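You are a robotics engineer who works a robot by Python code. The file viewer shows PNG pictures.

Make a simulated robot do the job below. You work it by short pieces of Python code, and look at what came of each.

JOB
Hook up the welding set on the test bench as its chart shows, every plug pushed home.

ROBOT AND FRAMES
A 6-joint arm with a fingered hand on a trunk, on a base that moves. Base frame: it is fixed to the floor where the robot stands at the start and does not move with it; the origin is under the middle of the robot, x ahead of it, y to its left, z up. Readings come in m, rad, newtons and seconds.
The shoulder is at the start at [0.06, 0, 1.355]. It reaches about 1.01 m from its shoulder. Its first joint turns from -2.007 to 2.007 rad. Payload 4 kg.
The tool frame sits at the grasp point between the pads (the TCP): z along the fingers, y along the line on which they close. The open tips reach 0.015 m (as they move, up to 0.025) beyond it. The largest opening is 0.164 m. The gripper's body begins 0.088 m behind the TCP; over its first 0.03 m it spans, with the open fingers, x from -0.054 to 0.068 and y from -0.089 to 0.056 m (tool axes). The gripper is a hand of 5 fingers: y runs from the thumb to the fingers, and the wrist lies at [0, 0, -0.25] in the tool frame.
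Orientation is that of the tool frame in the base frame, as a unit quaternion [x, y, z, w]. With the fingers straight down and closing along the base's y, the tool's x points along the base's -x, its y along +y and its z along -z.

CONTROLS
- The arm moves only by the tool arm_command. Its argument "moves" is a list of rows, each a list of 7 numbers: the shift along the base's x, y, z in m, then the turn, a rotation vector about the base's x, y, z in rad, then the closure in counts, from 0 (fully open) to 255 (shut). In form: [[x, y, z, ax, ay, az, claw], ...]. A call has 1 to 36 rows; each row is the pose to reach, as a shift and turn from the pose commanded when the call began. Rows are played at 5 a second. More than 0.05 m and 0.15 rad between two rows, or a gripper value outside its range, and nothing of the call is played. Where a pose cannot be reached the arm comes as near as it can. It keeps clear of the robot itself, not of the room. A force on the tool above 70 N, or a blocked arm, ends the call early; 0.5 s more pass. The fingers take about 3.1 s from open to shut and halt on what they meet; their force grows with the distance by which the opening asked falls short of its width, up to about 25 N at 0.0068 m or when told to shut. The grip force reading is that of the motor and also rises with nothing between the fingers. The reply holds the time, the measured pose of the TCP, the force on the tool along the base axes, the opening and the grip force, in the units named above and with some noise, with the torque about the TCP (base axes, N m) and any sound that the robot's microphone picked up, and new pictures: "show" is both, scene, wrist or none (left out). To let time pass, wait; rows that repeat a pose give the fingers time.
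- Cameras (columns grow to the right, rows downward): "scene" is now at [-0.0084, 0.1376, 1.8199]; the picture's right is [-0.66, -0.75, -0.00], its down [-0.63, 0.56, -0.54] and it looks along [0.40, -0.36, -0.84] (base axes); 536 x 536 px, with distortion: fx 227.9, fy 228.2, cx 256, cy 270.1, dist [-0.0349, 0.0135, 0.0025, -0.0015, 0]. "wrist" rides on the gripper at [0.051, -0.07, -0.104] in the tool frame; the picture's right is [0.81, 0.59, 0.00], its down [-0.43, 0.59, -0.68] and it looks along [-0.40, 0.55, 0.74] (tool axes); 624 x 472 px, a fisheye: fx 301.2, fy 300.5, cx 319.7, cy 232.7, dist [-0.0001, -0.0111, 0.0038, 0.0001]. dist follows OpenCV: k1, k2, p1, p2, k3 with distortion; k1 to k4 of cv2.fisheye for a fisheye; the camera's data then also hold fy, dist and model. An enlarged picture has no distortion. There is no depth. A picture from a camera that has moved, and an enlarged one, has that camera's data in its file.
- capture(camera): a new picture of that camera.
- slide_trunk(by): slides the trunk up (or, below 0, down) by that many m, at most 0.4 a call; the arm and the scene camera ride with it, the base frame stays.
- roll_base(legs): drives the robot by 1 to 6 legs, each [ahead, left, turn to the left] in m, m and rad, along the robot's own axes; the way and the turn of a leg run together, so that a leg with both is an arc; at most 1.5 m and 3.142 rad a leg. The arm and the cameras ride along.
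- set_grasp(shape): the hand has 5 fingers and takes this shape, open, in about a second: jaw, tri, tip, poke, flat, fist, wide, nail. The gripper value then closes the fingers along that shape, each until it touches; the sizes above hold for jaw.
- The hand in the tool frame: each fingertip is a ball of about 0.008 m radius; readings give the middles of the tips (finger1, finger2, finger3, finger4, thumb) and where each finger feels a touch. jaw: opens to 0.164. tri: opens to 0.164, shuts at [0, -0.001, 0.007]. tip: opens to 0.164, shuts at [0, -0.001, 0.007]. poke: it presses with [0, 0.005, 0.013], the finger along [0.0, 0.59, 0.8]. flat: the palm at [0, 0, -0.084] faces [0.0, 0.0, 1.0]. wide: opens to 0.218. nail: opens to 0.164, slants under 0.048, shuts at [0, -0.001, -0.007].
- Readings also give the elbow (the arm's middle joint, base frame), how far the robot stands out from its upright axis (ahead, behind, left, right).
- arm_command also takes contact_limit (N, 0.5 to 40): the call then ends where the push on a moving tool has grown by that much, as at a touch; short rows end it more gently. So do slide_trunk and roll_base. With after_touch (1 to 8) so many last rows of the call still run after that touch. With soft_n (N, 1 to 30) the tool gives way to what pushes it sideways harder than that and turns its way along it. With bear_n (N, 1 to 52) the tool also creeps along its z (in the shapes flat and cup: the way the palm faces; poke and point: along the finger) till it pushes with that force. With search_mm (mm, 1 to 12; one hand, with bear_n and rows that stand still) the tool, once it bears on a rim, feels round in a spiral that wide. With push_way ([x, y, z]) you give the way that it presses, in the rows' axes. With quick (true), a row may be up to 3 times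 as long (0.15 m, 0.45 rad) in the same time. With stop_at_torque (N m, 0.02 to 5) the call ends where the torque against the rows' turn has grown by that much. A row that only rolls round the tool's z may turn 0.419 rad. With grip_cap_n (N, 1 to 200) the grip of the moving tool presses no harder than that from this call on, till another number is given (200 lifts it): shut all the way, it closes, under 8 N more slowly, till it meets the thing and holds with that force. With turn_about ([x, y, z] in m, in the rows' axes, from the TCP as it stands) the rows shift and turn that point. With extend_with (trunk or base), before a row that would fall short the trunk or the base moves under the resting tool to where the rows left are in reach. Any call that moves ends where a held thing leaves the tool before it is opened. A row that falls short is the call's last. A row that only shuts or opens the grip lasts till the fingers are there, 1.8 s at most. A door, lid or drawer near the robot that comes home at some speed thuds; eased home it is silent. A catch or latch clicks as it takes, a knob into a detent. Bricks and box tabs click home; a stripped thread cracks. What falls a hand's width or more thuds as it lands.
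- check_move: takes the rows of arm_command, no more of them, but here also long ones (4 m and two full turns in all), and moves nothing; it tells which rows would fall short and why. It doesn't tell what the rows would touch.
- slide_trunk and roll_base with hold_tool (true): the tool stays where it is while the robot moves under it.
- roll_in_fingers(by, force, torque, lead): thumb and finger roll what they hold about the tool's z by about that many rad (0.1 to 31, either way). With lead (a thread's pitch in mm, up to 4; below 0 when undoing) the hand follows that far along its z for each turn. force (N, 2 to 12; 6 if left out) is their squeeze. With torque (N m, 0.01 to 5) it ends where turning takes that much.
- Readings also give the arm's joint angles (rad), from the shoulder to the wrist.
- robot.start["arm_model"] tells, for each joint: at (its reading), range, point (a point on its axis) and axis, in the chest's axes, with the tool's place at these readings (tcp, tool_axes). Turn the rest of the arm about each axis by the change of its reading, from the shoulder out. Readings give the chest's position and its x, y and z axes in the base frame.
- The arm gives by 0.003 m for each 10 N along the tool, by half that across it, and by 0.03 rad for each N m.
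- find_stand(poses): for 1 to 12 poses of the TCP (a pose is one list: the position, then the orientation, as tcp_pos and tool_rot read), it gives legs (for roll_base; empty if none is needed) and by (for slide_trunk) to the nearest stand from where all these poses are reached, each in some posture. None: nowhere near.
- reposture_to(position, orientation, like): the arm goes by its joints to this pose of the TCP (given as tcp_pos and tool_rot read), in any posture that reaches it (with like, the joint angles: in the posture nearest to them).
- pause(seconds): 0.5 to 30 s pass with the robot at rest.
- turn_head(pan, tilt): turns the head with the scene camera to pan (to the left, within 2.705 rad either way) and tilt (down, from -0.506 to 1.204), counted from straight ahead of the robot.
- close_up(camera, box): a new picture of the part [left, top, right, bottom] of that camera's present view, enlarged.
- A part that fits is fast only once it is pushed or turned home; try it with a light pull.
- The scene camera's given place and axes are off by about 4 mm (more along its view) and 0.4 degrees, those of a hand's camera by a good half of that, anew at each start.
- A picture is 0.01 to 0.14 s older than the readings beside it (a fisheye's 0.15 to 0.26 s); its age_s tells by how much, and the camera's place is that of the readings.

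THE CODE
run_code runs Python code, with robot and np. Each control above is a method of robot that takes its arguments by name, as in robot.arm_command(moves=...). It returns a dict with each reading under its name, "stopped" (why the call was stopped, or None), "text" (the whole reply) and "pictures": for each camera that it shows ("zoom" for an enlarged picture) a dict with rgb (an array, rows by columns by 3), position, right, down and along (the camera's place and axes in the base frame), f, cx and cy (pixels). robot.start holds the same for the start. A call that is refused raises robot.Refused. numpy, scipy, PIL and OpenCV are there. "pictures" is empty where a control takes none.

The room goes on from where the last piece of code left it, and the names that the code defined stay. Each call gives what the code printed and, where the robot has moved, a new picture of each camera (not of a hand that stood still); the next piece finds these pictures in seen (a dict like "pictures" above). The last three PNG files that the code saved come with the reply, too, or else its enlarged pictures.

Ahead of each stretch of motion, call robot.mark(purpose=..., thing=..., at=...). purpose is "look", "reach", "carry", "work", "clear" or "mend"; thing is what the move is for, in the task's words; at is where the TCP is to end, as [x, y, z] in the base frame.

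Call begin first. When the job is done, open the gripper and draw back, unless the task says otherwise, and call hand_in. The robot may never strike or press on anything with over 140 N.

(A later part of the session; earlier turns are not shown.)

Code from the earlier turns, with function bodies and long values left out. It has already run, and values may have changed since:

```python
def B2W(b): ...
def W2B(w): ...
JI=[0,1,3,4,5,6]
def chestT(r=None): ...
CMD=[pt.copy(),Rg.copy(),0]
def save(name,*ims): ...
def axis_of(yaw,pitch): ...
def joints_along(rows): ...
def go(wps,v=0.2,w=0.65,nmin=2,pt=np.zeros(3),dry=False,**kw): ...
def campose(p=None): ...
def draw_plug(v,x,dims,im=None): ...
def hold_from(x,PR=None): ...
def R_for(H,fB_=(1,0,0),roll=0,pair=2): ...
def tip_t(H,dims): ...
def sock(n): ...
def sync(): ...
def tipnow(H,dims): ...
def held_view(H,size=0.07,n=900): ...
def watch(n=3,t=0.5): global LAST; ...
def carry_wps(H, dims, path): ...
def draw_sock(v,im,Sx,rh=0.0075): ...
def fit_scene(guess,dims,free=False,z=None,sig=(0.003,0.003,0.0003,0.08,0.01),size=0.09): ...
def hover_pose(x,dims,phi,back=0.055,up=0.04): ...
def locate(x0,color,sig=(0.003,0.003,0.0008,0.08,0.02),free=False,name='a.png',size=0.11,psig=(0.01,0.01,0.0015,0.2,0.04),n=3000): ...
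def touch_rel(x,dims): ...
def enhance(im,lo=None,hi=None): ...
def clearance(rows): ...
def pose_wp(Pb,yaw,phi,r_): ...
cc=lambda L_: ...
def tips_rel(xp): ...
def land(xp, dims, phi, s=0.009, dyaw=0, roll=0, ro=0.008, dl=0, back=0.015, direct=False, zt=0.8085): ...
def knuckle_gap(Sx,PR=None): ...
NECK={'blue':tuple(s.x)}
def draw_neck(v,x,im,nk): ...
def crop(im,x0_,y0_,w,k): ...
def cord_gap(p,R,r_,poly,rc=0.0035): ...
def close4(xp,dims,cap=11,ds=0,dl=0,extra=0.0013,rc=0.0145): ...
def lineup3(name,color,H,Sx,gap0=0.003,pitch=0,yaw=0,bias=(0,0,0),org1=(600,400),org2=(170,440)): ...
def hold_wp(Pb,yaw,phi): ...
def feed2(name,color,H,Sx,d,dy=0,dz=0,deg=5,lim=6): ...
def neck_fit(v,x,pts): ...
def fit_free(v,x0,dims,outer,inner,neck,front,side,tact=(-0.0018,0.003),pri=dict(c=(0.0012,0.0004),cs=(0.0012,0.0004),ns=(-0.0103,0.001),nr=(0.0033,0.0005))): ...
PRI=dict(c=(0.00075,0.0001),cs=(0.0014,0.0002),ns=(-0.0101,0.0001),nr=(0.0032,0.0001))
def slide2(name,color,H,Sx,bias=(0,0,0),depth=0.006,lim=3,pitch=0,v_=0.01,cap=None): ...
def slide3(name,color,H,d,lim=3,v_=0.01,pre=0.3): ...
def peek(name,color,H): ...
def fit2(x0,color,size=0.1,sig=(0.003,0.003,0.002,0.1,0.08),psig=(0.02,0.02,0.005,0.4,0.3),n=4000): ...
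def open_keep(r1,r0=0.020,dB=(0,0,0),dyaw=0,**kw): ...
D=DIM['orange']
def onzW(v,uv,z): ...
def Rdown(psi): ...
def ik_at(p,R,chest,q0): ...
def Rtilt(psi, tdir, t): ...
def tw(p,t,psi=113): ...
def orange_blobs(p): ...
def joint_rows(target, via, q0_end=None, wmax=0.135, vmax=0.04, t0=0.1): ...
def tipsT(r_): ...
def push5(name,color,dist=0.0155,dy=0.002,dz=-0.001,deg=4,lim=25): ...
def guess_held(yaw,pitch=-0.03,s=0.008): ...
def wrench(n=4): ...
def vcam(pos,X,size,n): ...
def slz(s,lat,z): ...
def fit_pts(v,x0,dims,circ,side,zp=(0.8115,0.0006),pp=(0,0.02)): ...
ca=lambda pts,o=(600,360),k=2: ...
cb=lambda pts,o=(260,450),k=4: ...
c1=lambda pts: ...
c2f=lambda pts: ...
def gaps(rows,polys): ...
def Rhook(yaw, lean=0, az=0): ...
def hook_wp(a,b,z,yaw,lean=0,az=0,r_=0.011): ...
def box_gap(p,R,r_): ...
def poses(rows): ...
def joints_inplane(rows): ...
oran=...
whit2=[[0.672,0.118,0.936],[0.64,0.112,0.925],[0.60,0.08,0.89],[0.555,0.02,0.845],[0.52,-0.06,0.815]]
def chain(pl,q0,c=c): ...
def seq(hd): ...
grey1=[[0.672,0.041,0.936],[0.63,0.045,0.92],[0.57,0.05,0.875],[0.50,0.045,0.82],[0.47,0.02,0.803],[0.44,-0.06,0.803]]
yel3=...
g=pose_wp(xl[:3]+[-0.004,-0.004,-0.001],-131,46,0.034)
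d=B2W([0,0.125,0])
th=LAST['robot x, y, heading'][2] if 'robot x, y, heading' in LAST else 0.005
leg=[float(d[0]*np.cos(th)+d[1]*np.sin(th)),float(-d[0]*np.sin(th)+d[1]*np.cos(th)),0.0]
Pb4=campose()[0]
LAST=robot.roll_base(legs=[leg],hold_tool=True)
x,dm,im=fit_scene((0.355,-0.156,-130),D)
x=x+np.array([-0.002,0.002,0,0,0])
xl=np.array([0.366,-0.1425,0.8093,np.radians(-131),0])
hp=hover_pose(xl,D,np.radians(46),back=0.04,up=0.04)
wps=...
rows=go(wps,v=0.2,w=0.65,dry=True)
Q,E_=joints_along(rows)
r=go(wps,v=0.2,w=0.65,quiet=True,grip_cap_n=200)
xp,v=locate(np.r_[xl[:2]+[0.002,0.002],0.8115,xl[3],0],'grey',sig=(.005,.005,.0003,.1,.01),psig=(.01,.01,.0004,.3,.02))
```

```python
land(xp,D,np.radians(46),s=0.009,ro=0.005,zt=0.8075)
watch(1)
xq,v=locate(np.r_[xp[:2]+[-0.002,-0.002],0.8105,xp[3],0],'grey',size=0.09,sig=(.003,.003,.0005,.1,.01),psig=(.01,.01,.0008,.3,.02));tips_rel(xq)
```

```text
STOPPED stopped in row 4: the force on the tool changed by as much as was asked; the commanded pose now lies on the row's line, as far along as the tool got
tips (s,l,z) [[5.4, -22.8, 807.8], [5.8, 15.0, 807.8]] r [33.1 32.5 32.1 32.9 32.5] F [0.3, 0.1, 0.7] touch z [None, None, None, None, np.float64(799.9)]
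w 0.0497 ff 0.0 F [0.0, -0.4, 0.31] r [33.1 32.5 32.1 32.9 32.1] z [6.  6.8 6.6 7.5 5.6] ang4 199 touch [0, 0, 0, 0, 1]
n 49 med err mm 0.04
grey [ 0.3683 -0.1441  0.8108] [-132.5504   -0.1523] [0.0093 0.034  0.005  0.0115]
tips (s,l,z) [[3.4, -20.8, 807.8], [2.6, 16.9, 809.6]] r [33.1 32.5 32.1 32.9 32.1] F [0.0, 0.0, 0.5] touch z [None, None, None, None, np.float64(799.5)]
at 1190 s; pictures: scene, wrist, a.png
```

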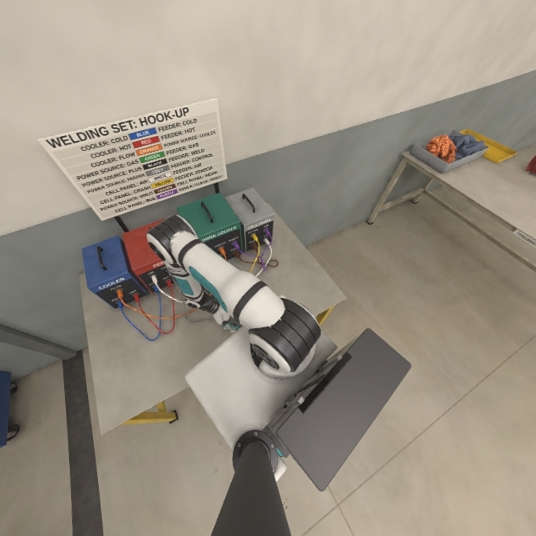

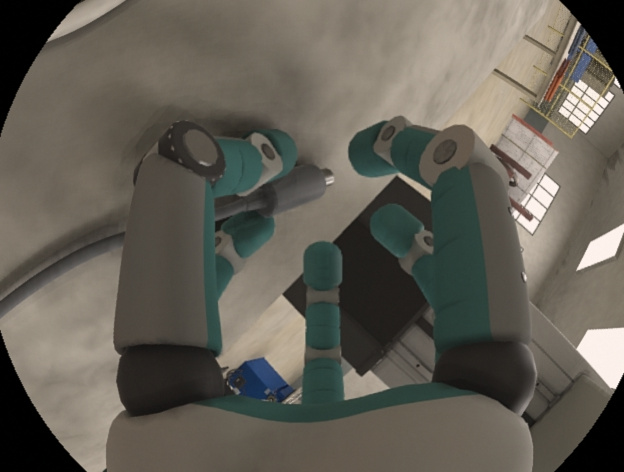

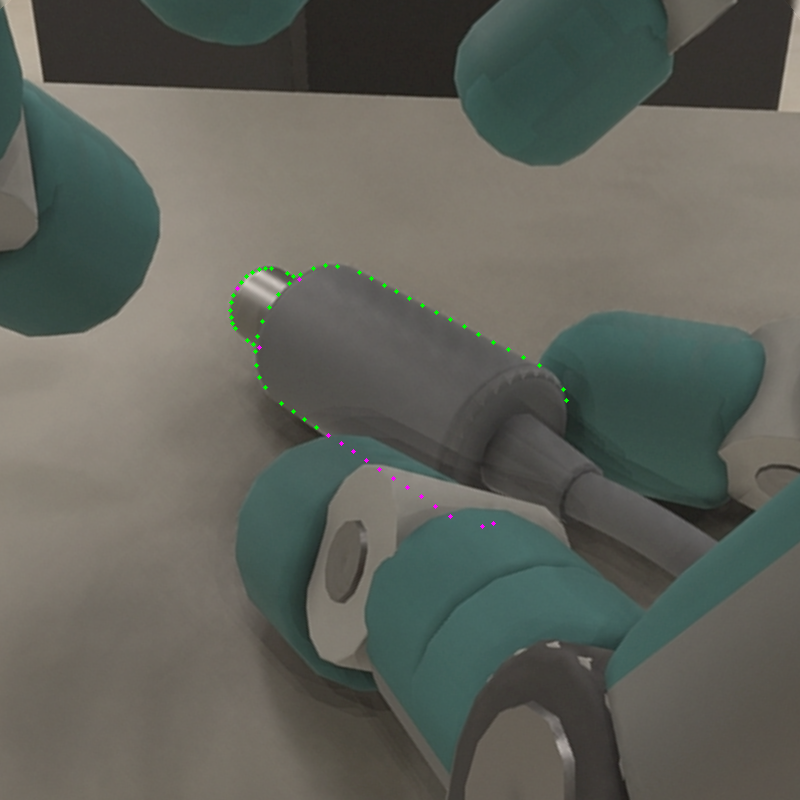

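```python
close4(xq,D,cap=11,ds=0.0021,dl=0.0,extra=0.001)
x0=guess_held(xq[3]+0.1,s=0.008);H=hold_from(x0);v,x0=held_view(H,size=0.06,n=1000);E=enhance(v['rgb']);save('a.png',draw_plug(v,x0,D,E));save('b.png',crop(E,600,400,380,2),crop(E,200,440,190,4))
```

```text
w 0.03 ff 10.8 F [1.16, 0.28, 2.43] r [ 9.5  9.1  8.6 21.  23.3] z [1.3 1.6 3.2 4.3 5.4] ang4 184 touch [1, 0, 1, 1, 1]
tips (s,l,z) [[12.8, -16.0, 813.2], [9.9, 13.8, 808.6]] r [ 9.5  9.1  8.6 21.  23.3] F [0.0, -0.5, 2.1] touch z [np.float64(820.4), None, np.float64(820.4), np.float64(812.3), np.float64(810.3)]
at 1193 s; pictures: scene, wrist, a.png, b.png
```

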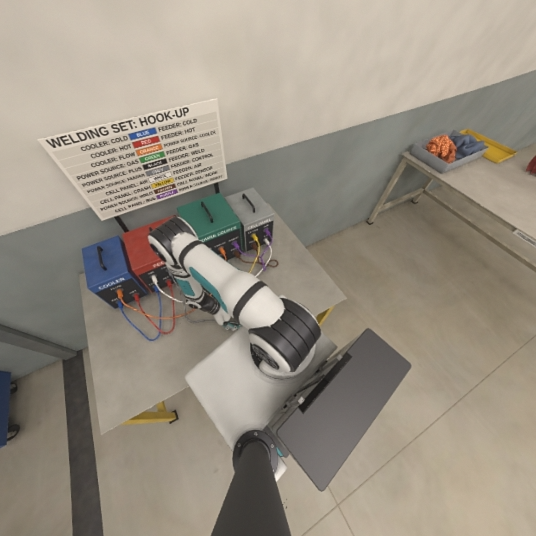

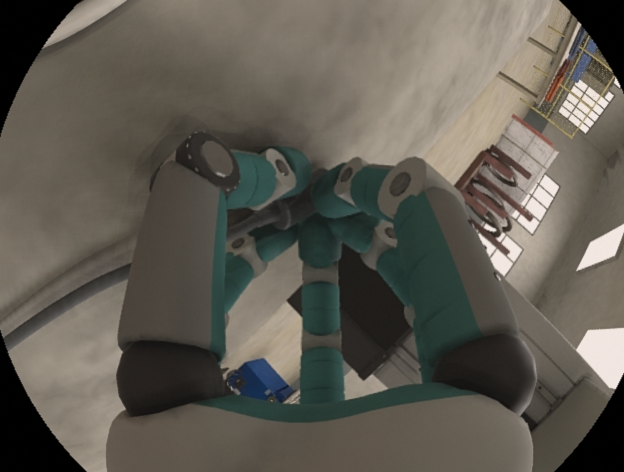

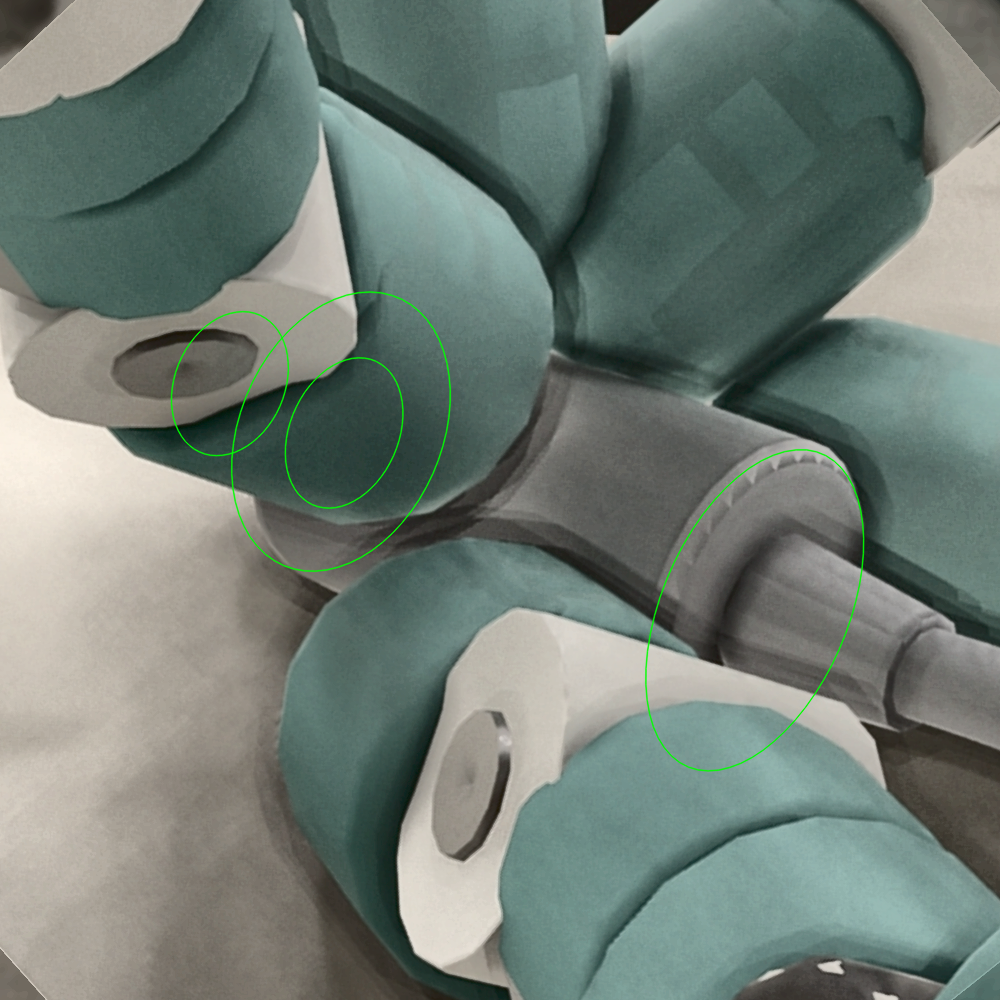

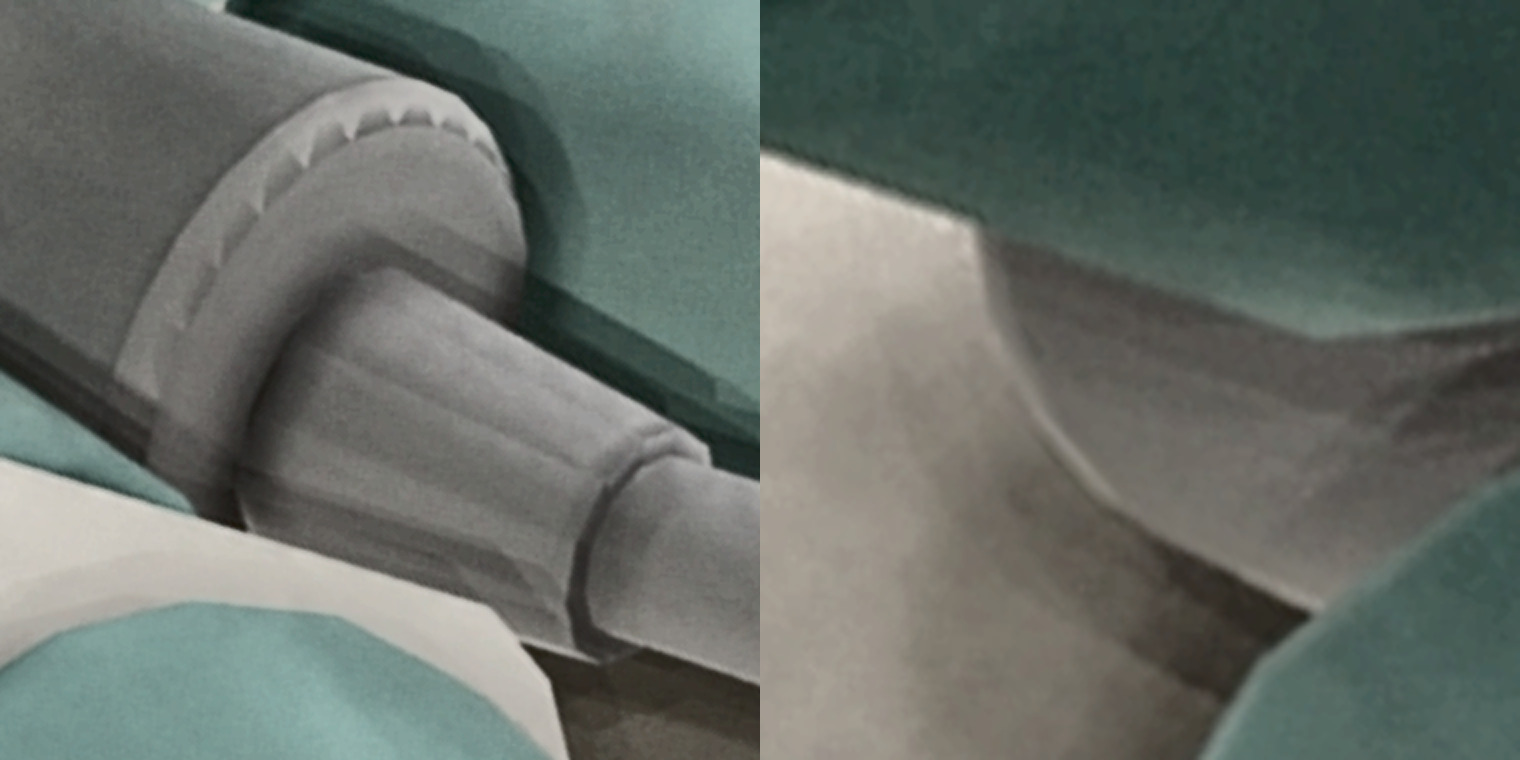

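```python
Sx=sock('ps_feeder')+np.array([-0.001,0.004,0.0015])
xa,sh=fit_free(v,x0,D,c1([(375,78),(310,102),(245,155),(170,250),(118,365)]),c1([(505,165),(525,235),(522,300),(350,140),(280,190),(220,270),(175,360),(150,450)]),c1([(670,422),(635,435),(590,475),(568,545),(568,615),(598,660)]),c2f([(977,240),(995,330),(1045,430),(1105,500)]),[(570,356),(700,398)]+c1([(300,38),(410,78)])+c2f([(1190,553),(1305,608)]),tact=(-0.003,0.001),pri=PRI)
touch_rel(xa,D);H=hold_from(xa)
sync()
wps=carry_wps(H,D,[([0.38,-0.135,0.845],-118,0),([0.435,-0.12,0.925],-80,0),([0.52,-0.135,0.97],-32,0),([0.60,-0.152,0.962],-3,2),(Sx+[-0.0635,0,-0.003],0,4)])
rows=go(wps,v=0.12,w=0.55,pt=H[0],dry=True);print(clearance(rows).min(0))
print(np.array(gaps(rows,[oran,yel3,grey1[:4]])).T.round(0));Q,E_=joints_along(rows);print(np.abs(np.diff(Q,axis=0)).max(0));print(robot.check_move(moves=rows.tolist())['text'][:60])
```

```text
rms 0.96 sd [0.0007 0.0001 0.0003 0.0098 0.0076 0.0001 0.0002 0.0002 0.0001] shape [ 0.82  1.2  -9.82  3.29]
plug [ 0.3678 -0.1469  0.8135] [-126.3495   -2.372 ] tips s [18.2 23.1 18.   8.4  8.9] radial [14.  19.  16.8 18.5 12.3] phi_eff 48
tip-S [-0.3752 -0.0299 -0.1249]
tips (s,l,u) [[18.2, 6.1, 12.6], [23.1, -3.3, 18.7], [18.0, -12.1, 11.7], [8.4, -18.5, 0.1], [8.9, 11.4, -4.5]]
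touch (s,l,u) [[21.1, 3.1, 7.8], None, [20.8, -10.1, 7.8], [8.8, -12.6, -0.8], [8.1, 5.7, -2.8]]
rows 24 maxerr 7.324370916702892e-06 margins [1.5831 1.2799 0.2984 0.1961 0.4596 2.2773] min|q6| 0.837943567641794 end [ 0.1466  1.1222  2.0189  0.183  -0.9148  0.632 ]
[0.0059 0.0188]
[[ 32.  30.  37.  52.  69.  70.  73.  76.  80.  83.  84.  84.  84.  82.  79.  75.  69.  61.  52.  44.  35.  24.  13.   8.]
 [ 35.  43.  52.  62.  72.  83.  93. 101. 100. 100.  99.  98.  97.  95.  92.  88.  83.  79.  75.  71.  66.  53.  45.  43.]
 [106. 110. 121. 134. 128. 123. 120. 119. 119. 122. 127. 132. 138. 143. 147. 150. 150. 150. 150. 149. 144. 129. 116. 111.]]
[0.0747 0.0455 0.0698 0.1718 0.0362 0.0268]
every row is in reach
fingertips at the last pose, as now be
at 1193 s; pictures: scene, wrist
```

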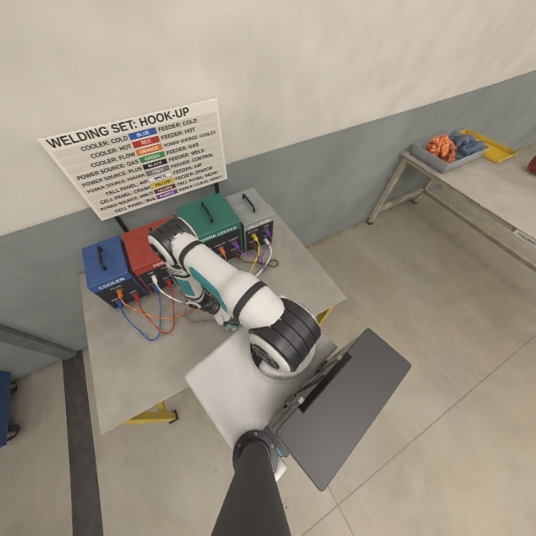

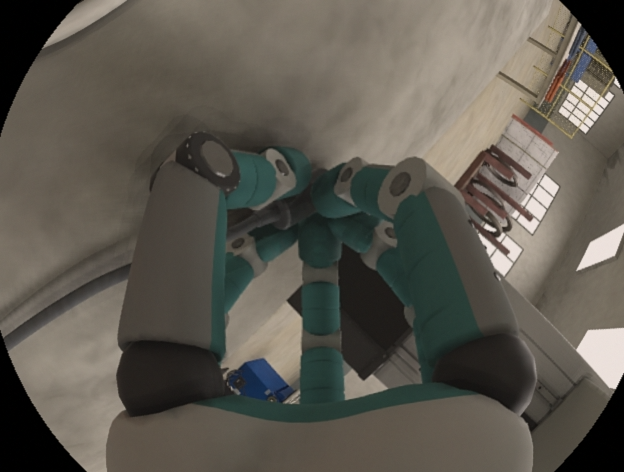

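```python
robot.mark(purpose='carry',thing='grey plug to POWER SOURCE: FEEDER',at=[float(c) for c in wps[-1][0]])
r=go(wps,v=0.12,w=0.55,pt=H[0],quiet=True);watch(2)
dS=np.array([-0.001,0.004,0.0015])
Sx,v,x0=peek('ps_feeder','grey',H)
```

```text
w 0.0286 ff 7.9 F [-0.17, 0.03, -0.39] r [ 9.  10.3  9.1 23.1 23.3] z [1.6 2.8 3.  6.6 5.4] ang4 190 touch [0, 0, 0, 1, 1]
w 0.0291 ff 7.8 F [-0.28, 0.17, -0.33] r [ 9.  10.3  8.6 23.1 23.3] z [1.6 2.8 2.8 6.6 5.4] ang4 190 touch [0, 0, 0, 1, 1]
w 0.0291 ff 7.9 F [-0.1, 0.01, -0.64] r [ 9.  10.3  8.6 23.6 23.3] z [1.6 2.8 2.8 4.6 5.4] ang4 191 touch [0, 0, 0, 1, 1]
rings shift [-0.0026  0.0043  0.0021] {'ps_gas': (58, 0.11), 'ps_feeder': (41, 0.09)}
own ring [-0.0029  0.0043  0.0022] [(41, 0.02)]
tip-S if unmoved in hand [-0.0197 -0.0028 -0.0002] finger gaps [36.2 27.8 36.9 47.4 44.3] phi 51.5
at 1200 s; pictures: scene, wrist, a.png, b.png
```

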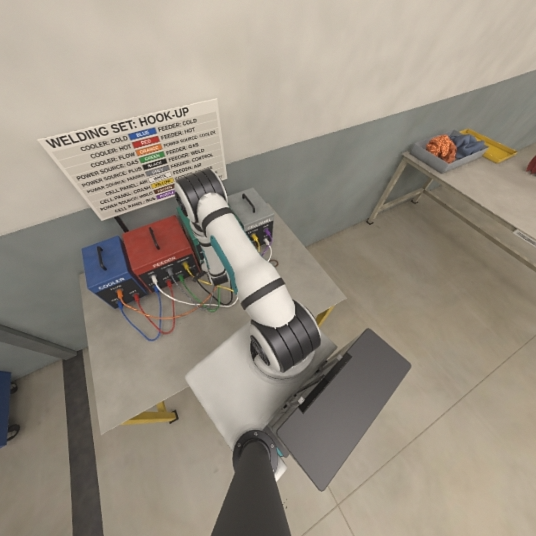

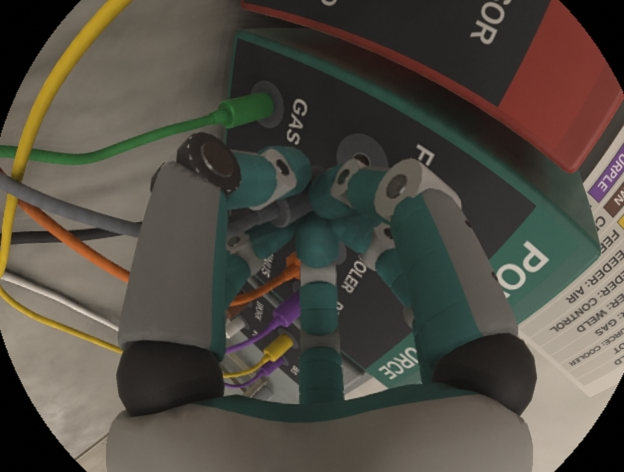

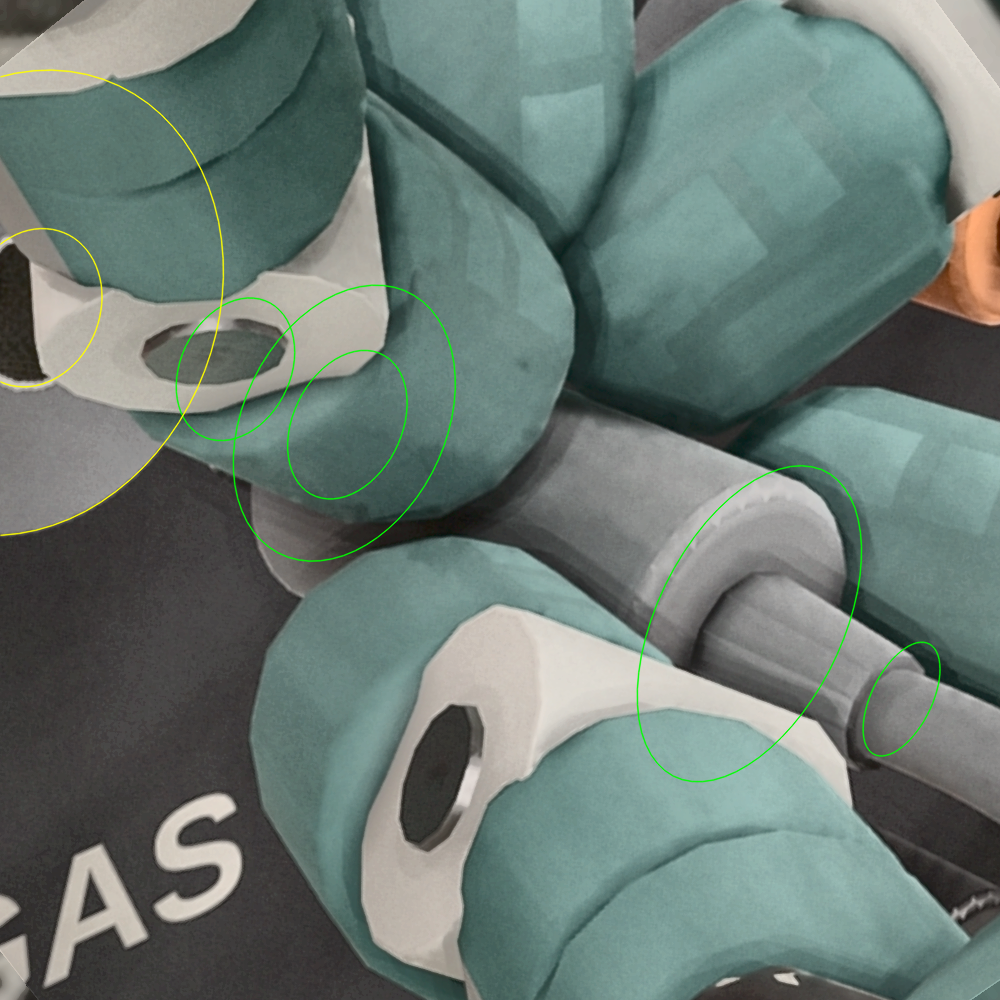

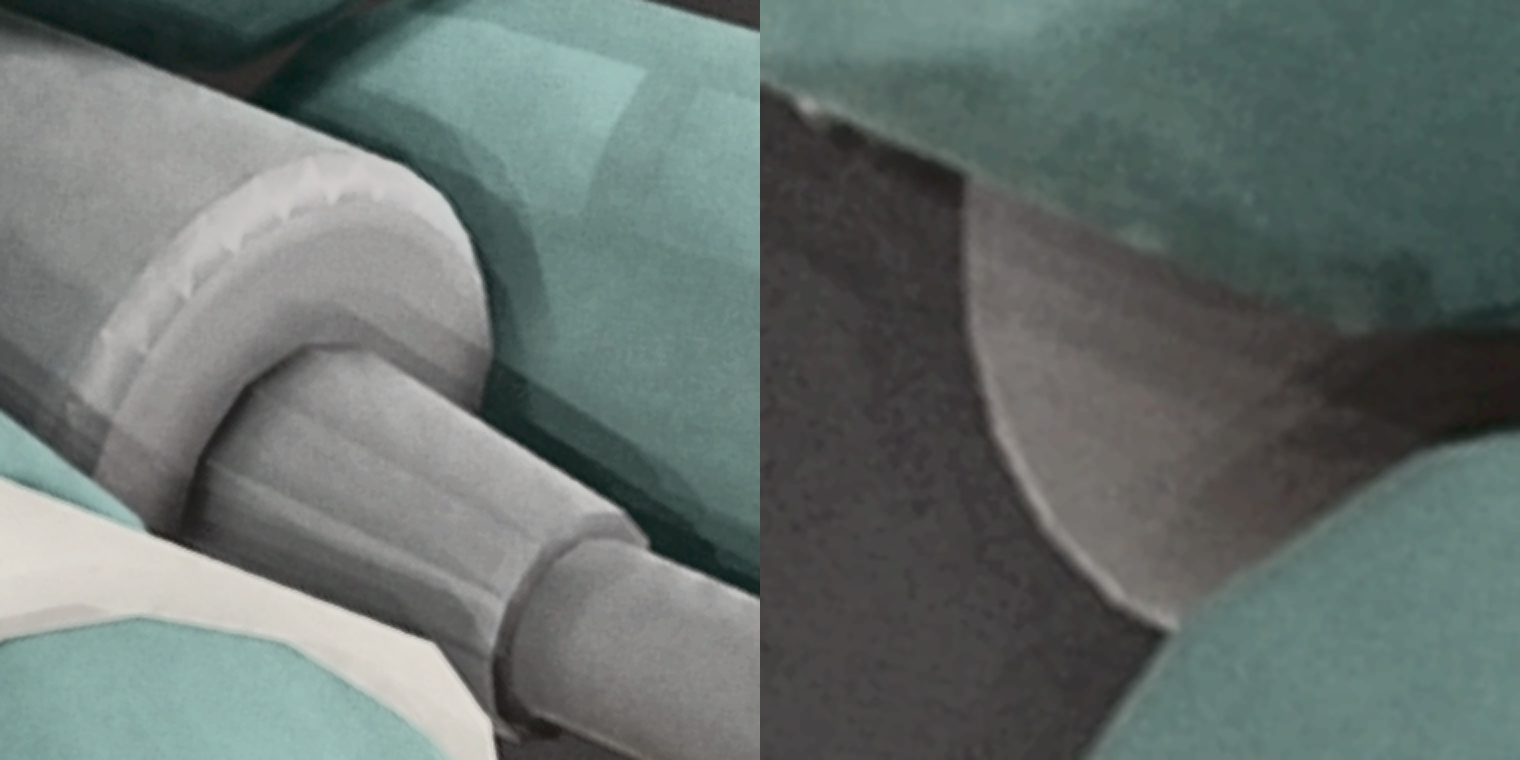

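```python
xa,sh=fit_free(v,x0,D,c1([(335,150),(270,168),(200,213),(130,288),(75,385)]),c1([(465,230),(485,285),(492,355),(320,205),(245,245),(180,312),(125,395),(95,470)]),c1([(610,510),(575,518),(528,560),(497,625),(490,700),(510,737)]),c2f([(963,200),(966,320),(990,425),(1040,520),(1110,597)]),[(580,397)]+c1([(150,65),(260,108),(370,153)])+c2f([(1165,628)]),tact=(-0.003,0.001),pri=PRI)
touch_rel(xa,D);H=hold_from(xa)
for pt_ in (1,3,5):
    Ri=R_for(H,W2B(axis_of(0,np.radians(pt_))));print(pt_,knuckle_gap(Sx,(B2W(Sx)-Ri@tip_t(H,D),Ri)))
save('a.png',draw_sock(v,draw_neck(v,xa,draw_plug(v,xa,D,enhance(v['rgb'])),NECK['grey']),Sx,0.0058))
```

```text
rms 0.74 sd [0.0005 0.0005 0.0003 0.0091 0.0068 0.0001 0.0002 0.0002 0.0001] shape [ 0.77  1.25 -9.86  3.28]
plug [ 0.6489 -0.1551  0.9332] [-2.2908  0.8085] tips s [17.5 24.1 17.5  7.1  9. ] radial [14.9 21.5 18.2 18.9 11.4] phi_eff 51
tip-S [-0.0198 -0.0036 -0.0034]
tips (s,l,u) [[17.5, 5.6, 13.9], [24.1, -4.5, 21.0], [17.5, -12.1, 13.6], [7.1, -18.8, -1.6], [9.0, 10.9, -3.3]]
touch (s,l,u) [None, None, None, [8.1, -13.5, -2.3], [9.4, 5.5, -1.9]]
1 [16.7  8.  16.7 26.8 25. ]
3 [17.2  9.3 17.1 26.7 24.8]
5 [17.6 10.6 17.5 26.6 24.6]
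at 1200 s; pictures: a.png
```

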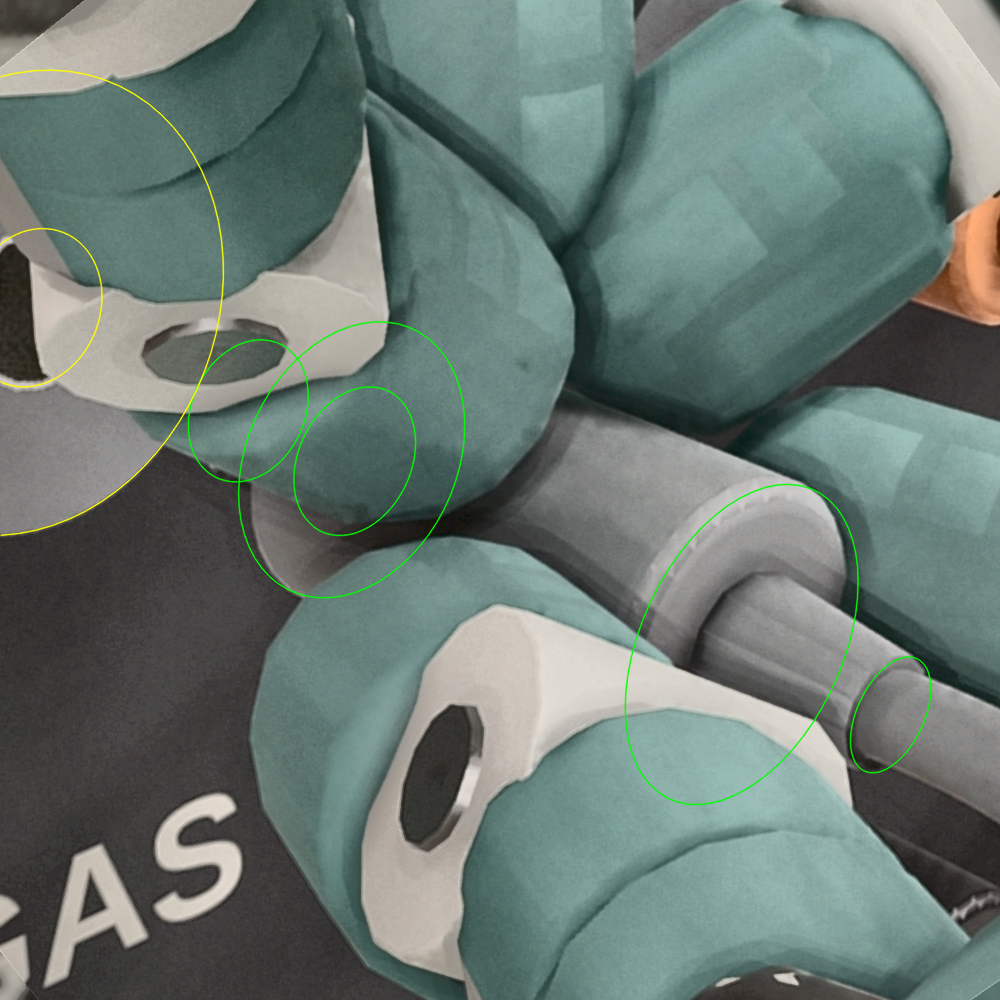

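```python
dS=Sx-sock('ps_feeder')
Sx,v,x0=lineup3('ps_feeder','grey',H,Sx,gap0=0.0035,pitch=3,yaw=0,bias=(0,0.0,-0.0008),org2=(200,440))
print('tip-S',tipnow(H,D)-Sx)
```

```text
w 0.0291 ff 8.0 F [0.3, -0.01, -0.29] r [ 9.  10.3  8.6 23.6 23.3] z [1.6 2.8 2.8 4.6 5.4] ang4 191 touch [0, 0, 0, 1, 1]
rings shift [-0.0026  0.0041  0.001 ] {'ps_gas': (58, 0.06), 'ps_plus': (20, 0.26)}
own ring [-0.0027  0.0037  0.0009] [(30, 0.03)]
e [-0.0037  0.0012 -0.0006] [20.9 13.2 20.9 30.5 28.5] 54.231365385818286
tip-S [-0.0037  0.0012 -0.0014]
at 1202 s; pictures: scene, wrist, b.png, c.png
```

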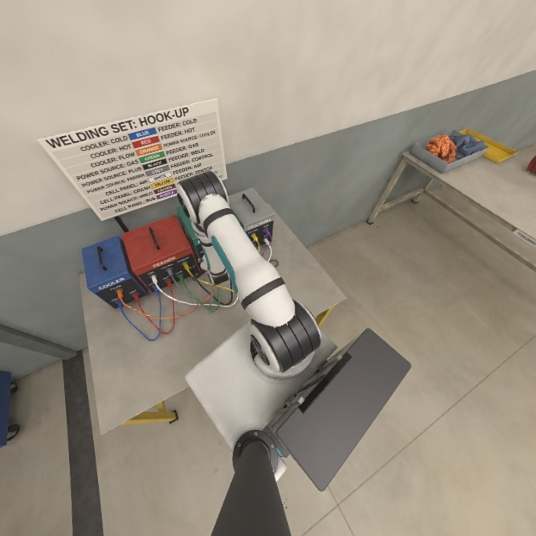

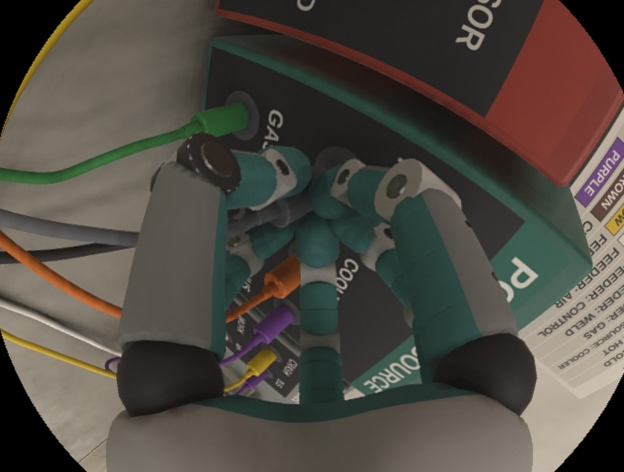

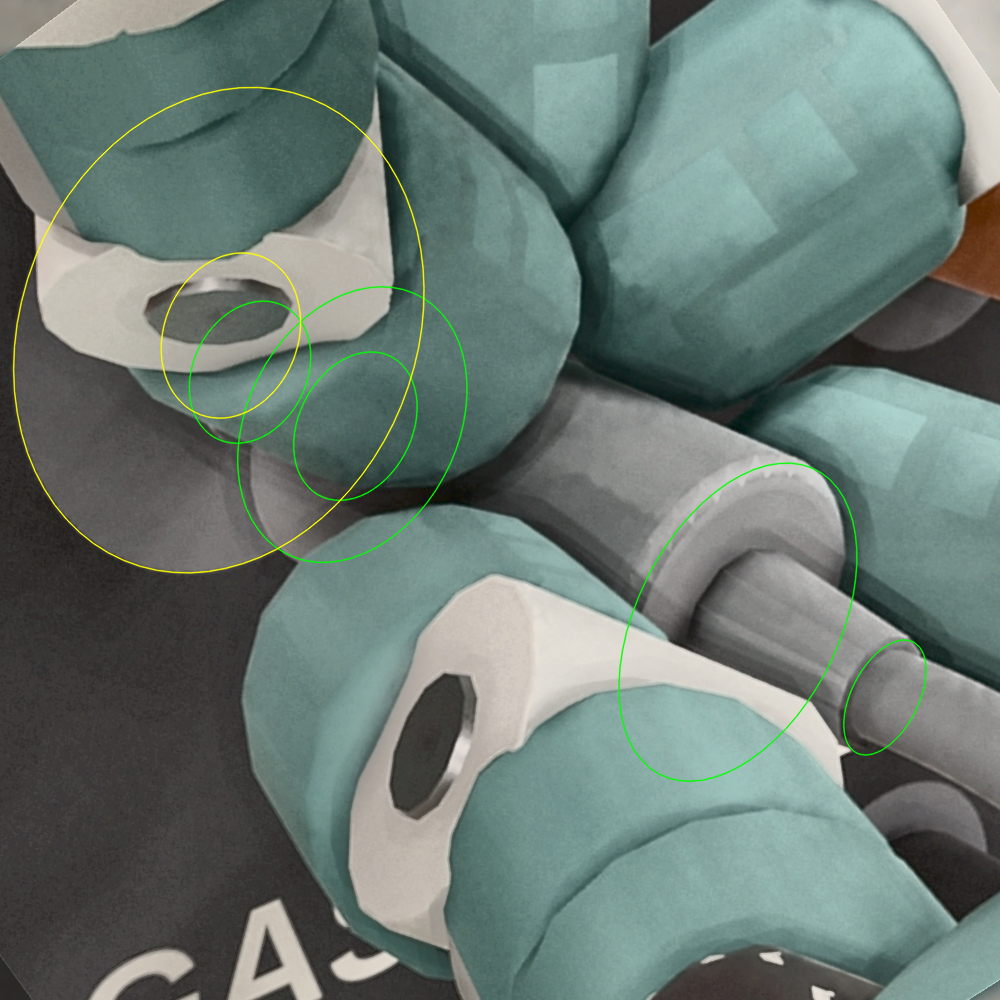

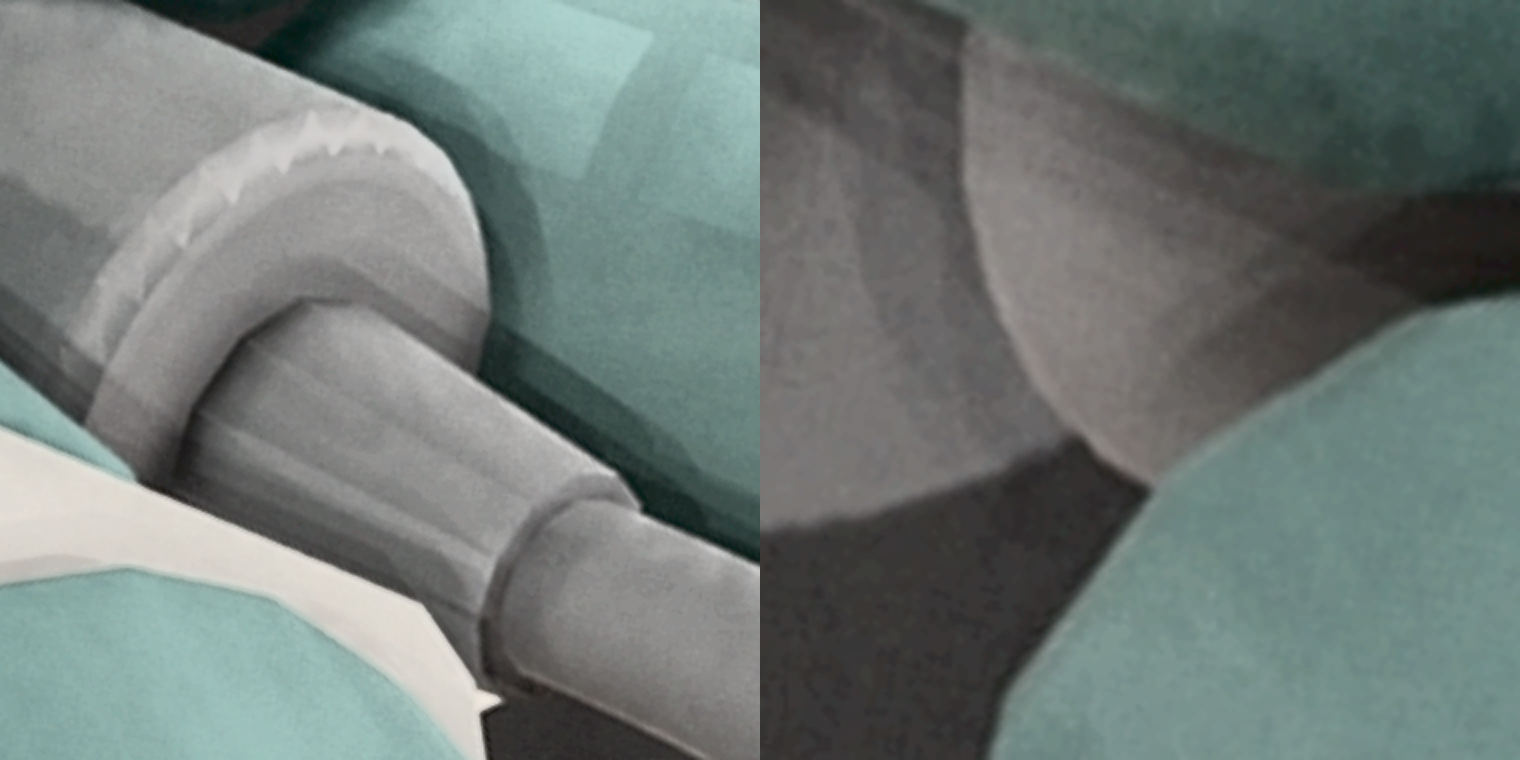

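```python
dS=Sx-sock('ps_feeder')
Sx,v,x0=slide3('ps_feeder','grey',H,[0.0085,-0.0001,0.0013],lim=2.5,pre=0.2)
```

```text
STOPPED stopped in row 6: the force on the tool changed by as much as was asked; the commanded pose now lies on the row's line, as far along as the tool got
F [-1.0624  0.1772  0.3   ]
w 0.0293 ff 7.6 F [-0.85, -0.34, 0.79] r [ 6.5  9.7  8.7 23.7 23.3] z [2.  3.1 2.1 4.9 5.4] ang4 191 touch [0, 0, 0, 1, 1]
rings shift [-0.002   0.0037  0.0015] {'ps_gas': (58, 0.03), 'ps_plus': (9, 0.05)}
own ring [-0.0021  0.0035  0.0013] [(22, 0.02)]
tip-S if unmoved in hand [ 0.0028  0.0015 -0.0008] finger gaps [14.3  6.7 15.7 23.8 22. ] phi 54.2
at 1204 s; pictures: scene, wrist, a.png, b.png
```

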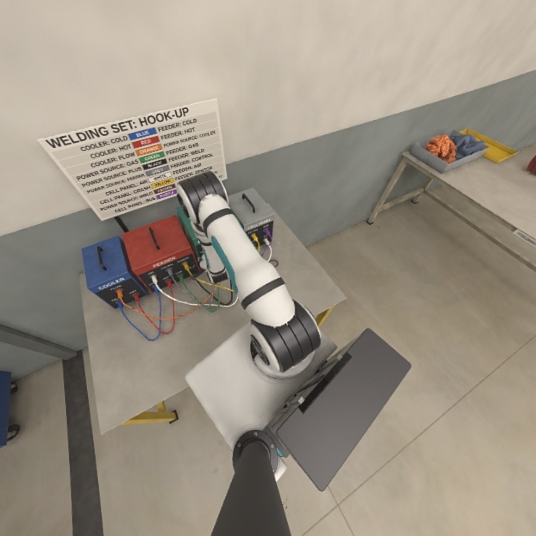

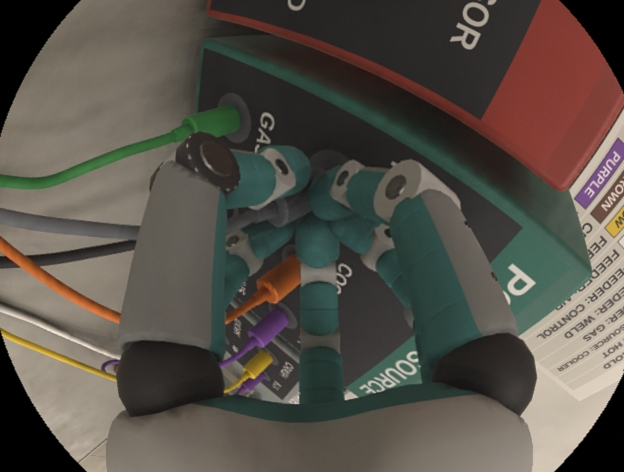

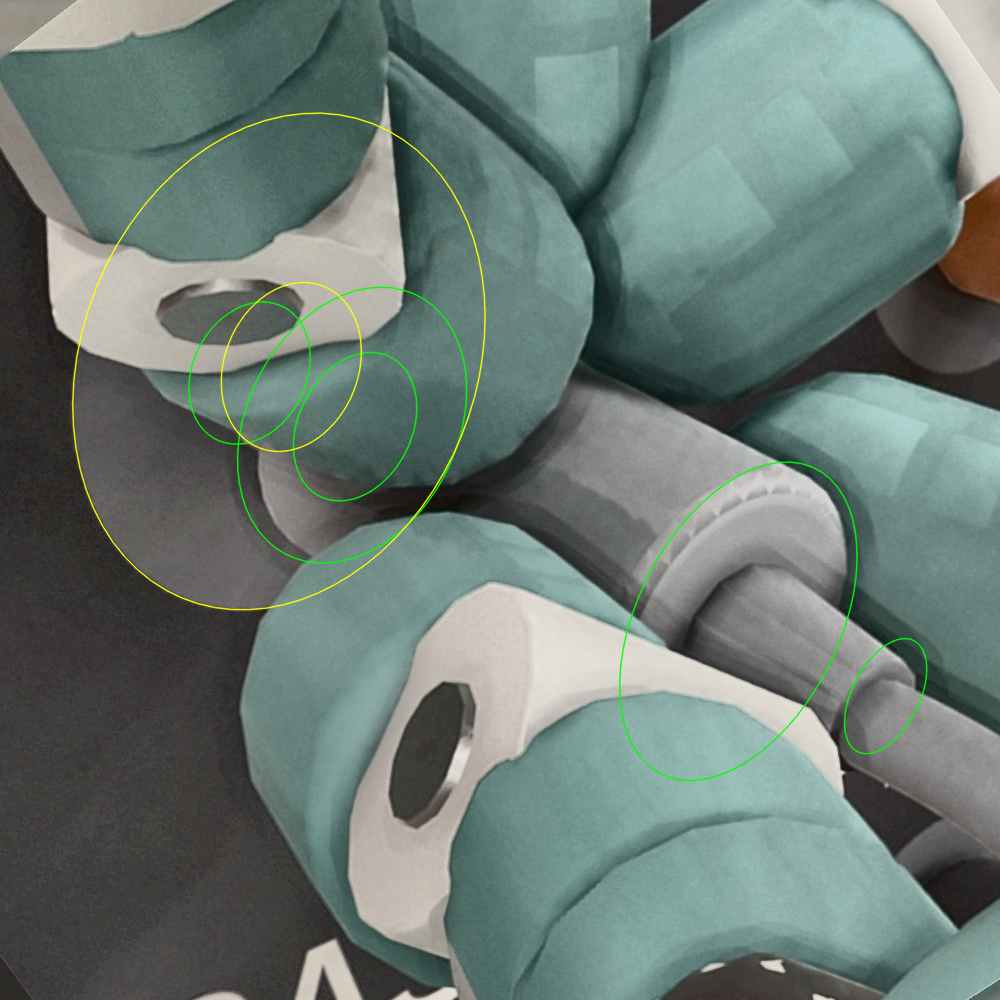

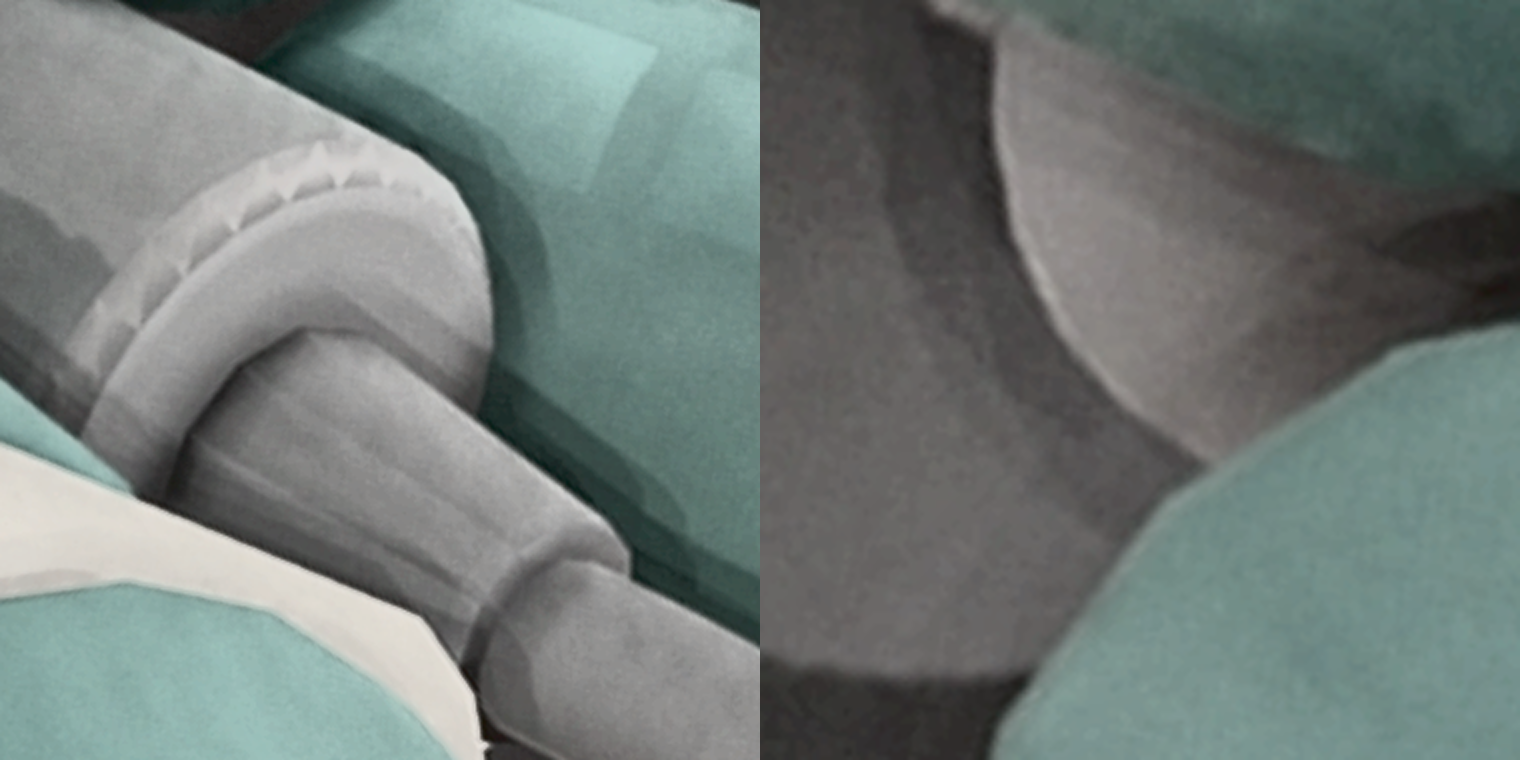

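```python
Sx,g=feed2('ps_feeder','grey',H,Sx,0.0042,-0.0002,0.0022,deg=5);print(g,W2B(LAST['mean force']))
```

```text
w 0.0286 ff 11.5 F [-4.45, 1.23, -0.7] r [ 7.  10.   7.7 22.  23.3] z [1.1 2.9 1.7 5.4 5.4] ang4 194 touch [0, 0, 0, 1, 1]
rings shift [-0.0028  0.0043  0.0018] {'ps_gas': (50, 0.05), 'ps_plus': (8, 0.06), 'ps_feeder': (23, 0.26), 'ps_cooler': (20, 0.29)}
own ring [-0.0029  0.004   0.0016] [(21, 0.02)]
gaps [15.6  8.8 15.3 21.5 20.5] phi 59.062722011525096 rear-S [-0.0414  0.0015 -0.0026]
0.007355682325443841 [-4.61    0.2512 -0.7   ]
at 1206 s; pictures: scene, wrist, b.png
```

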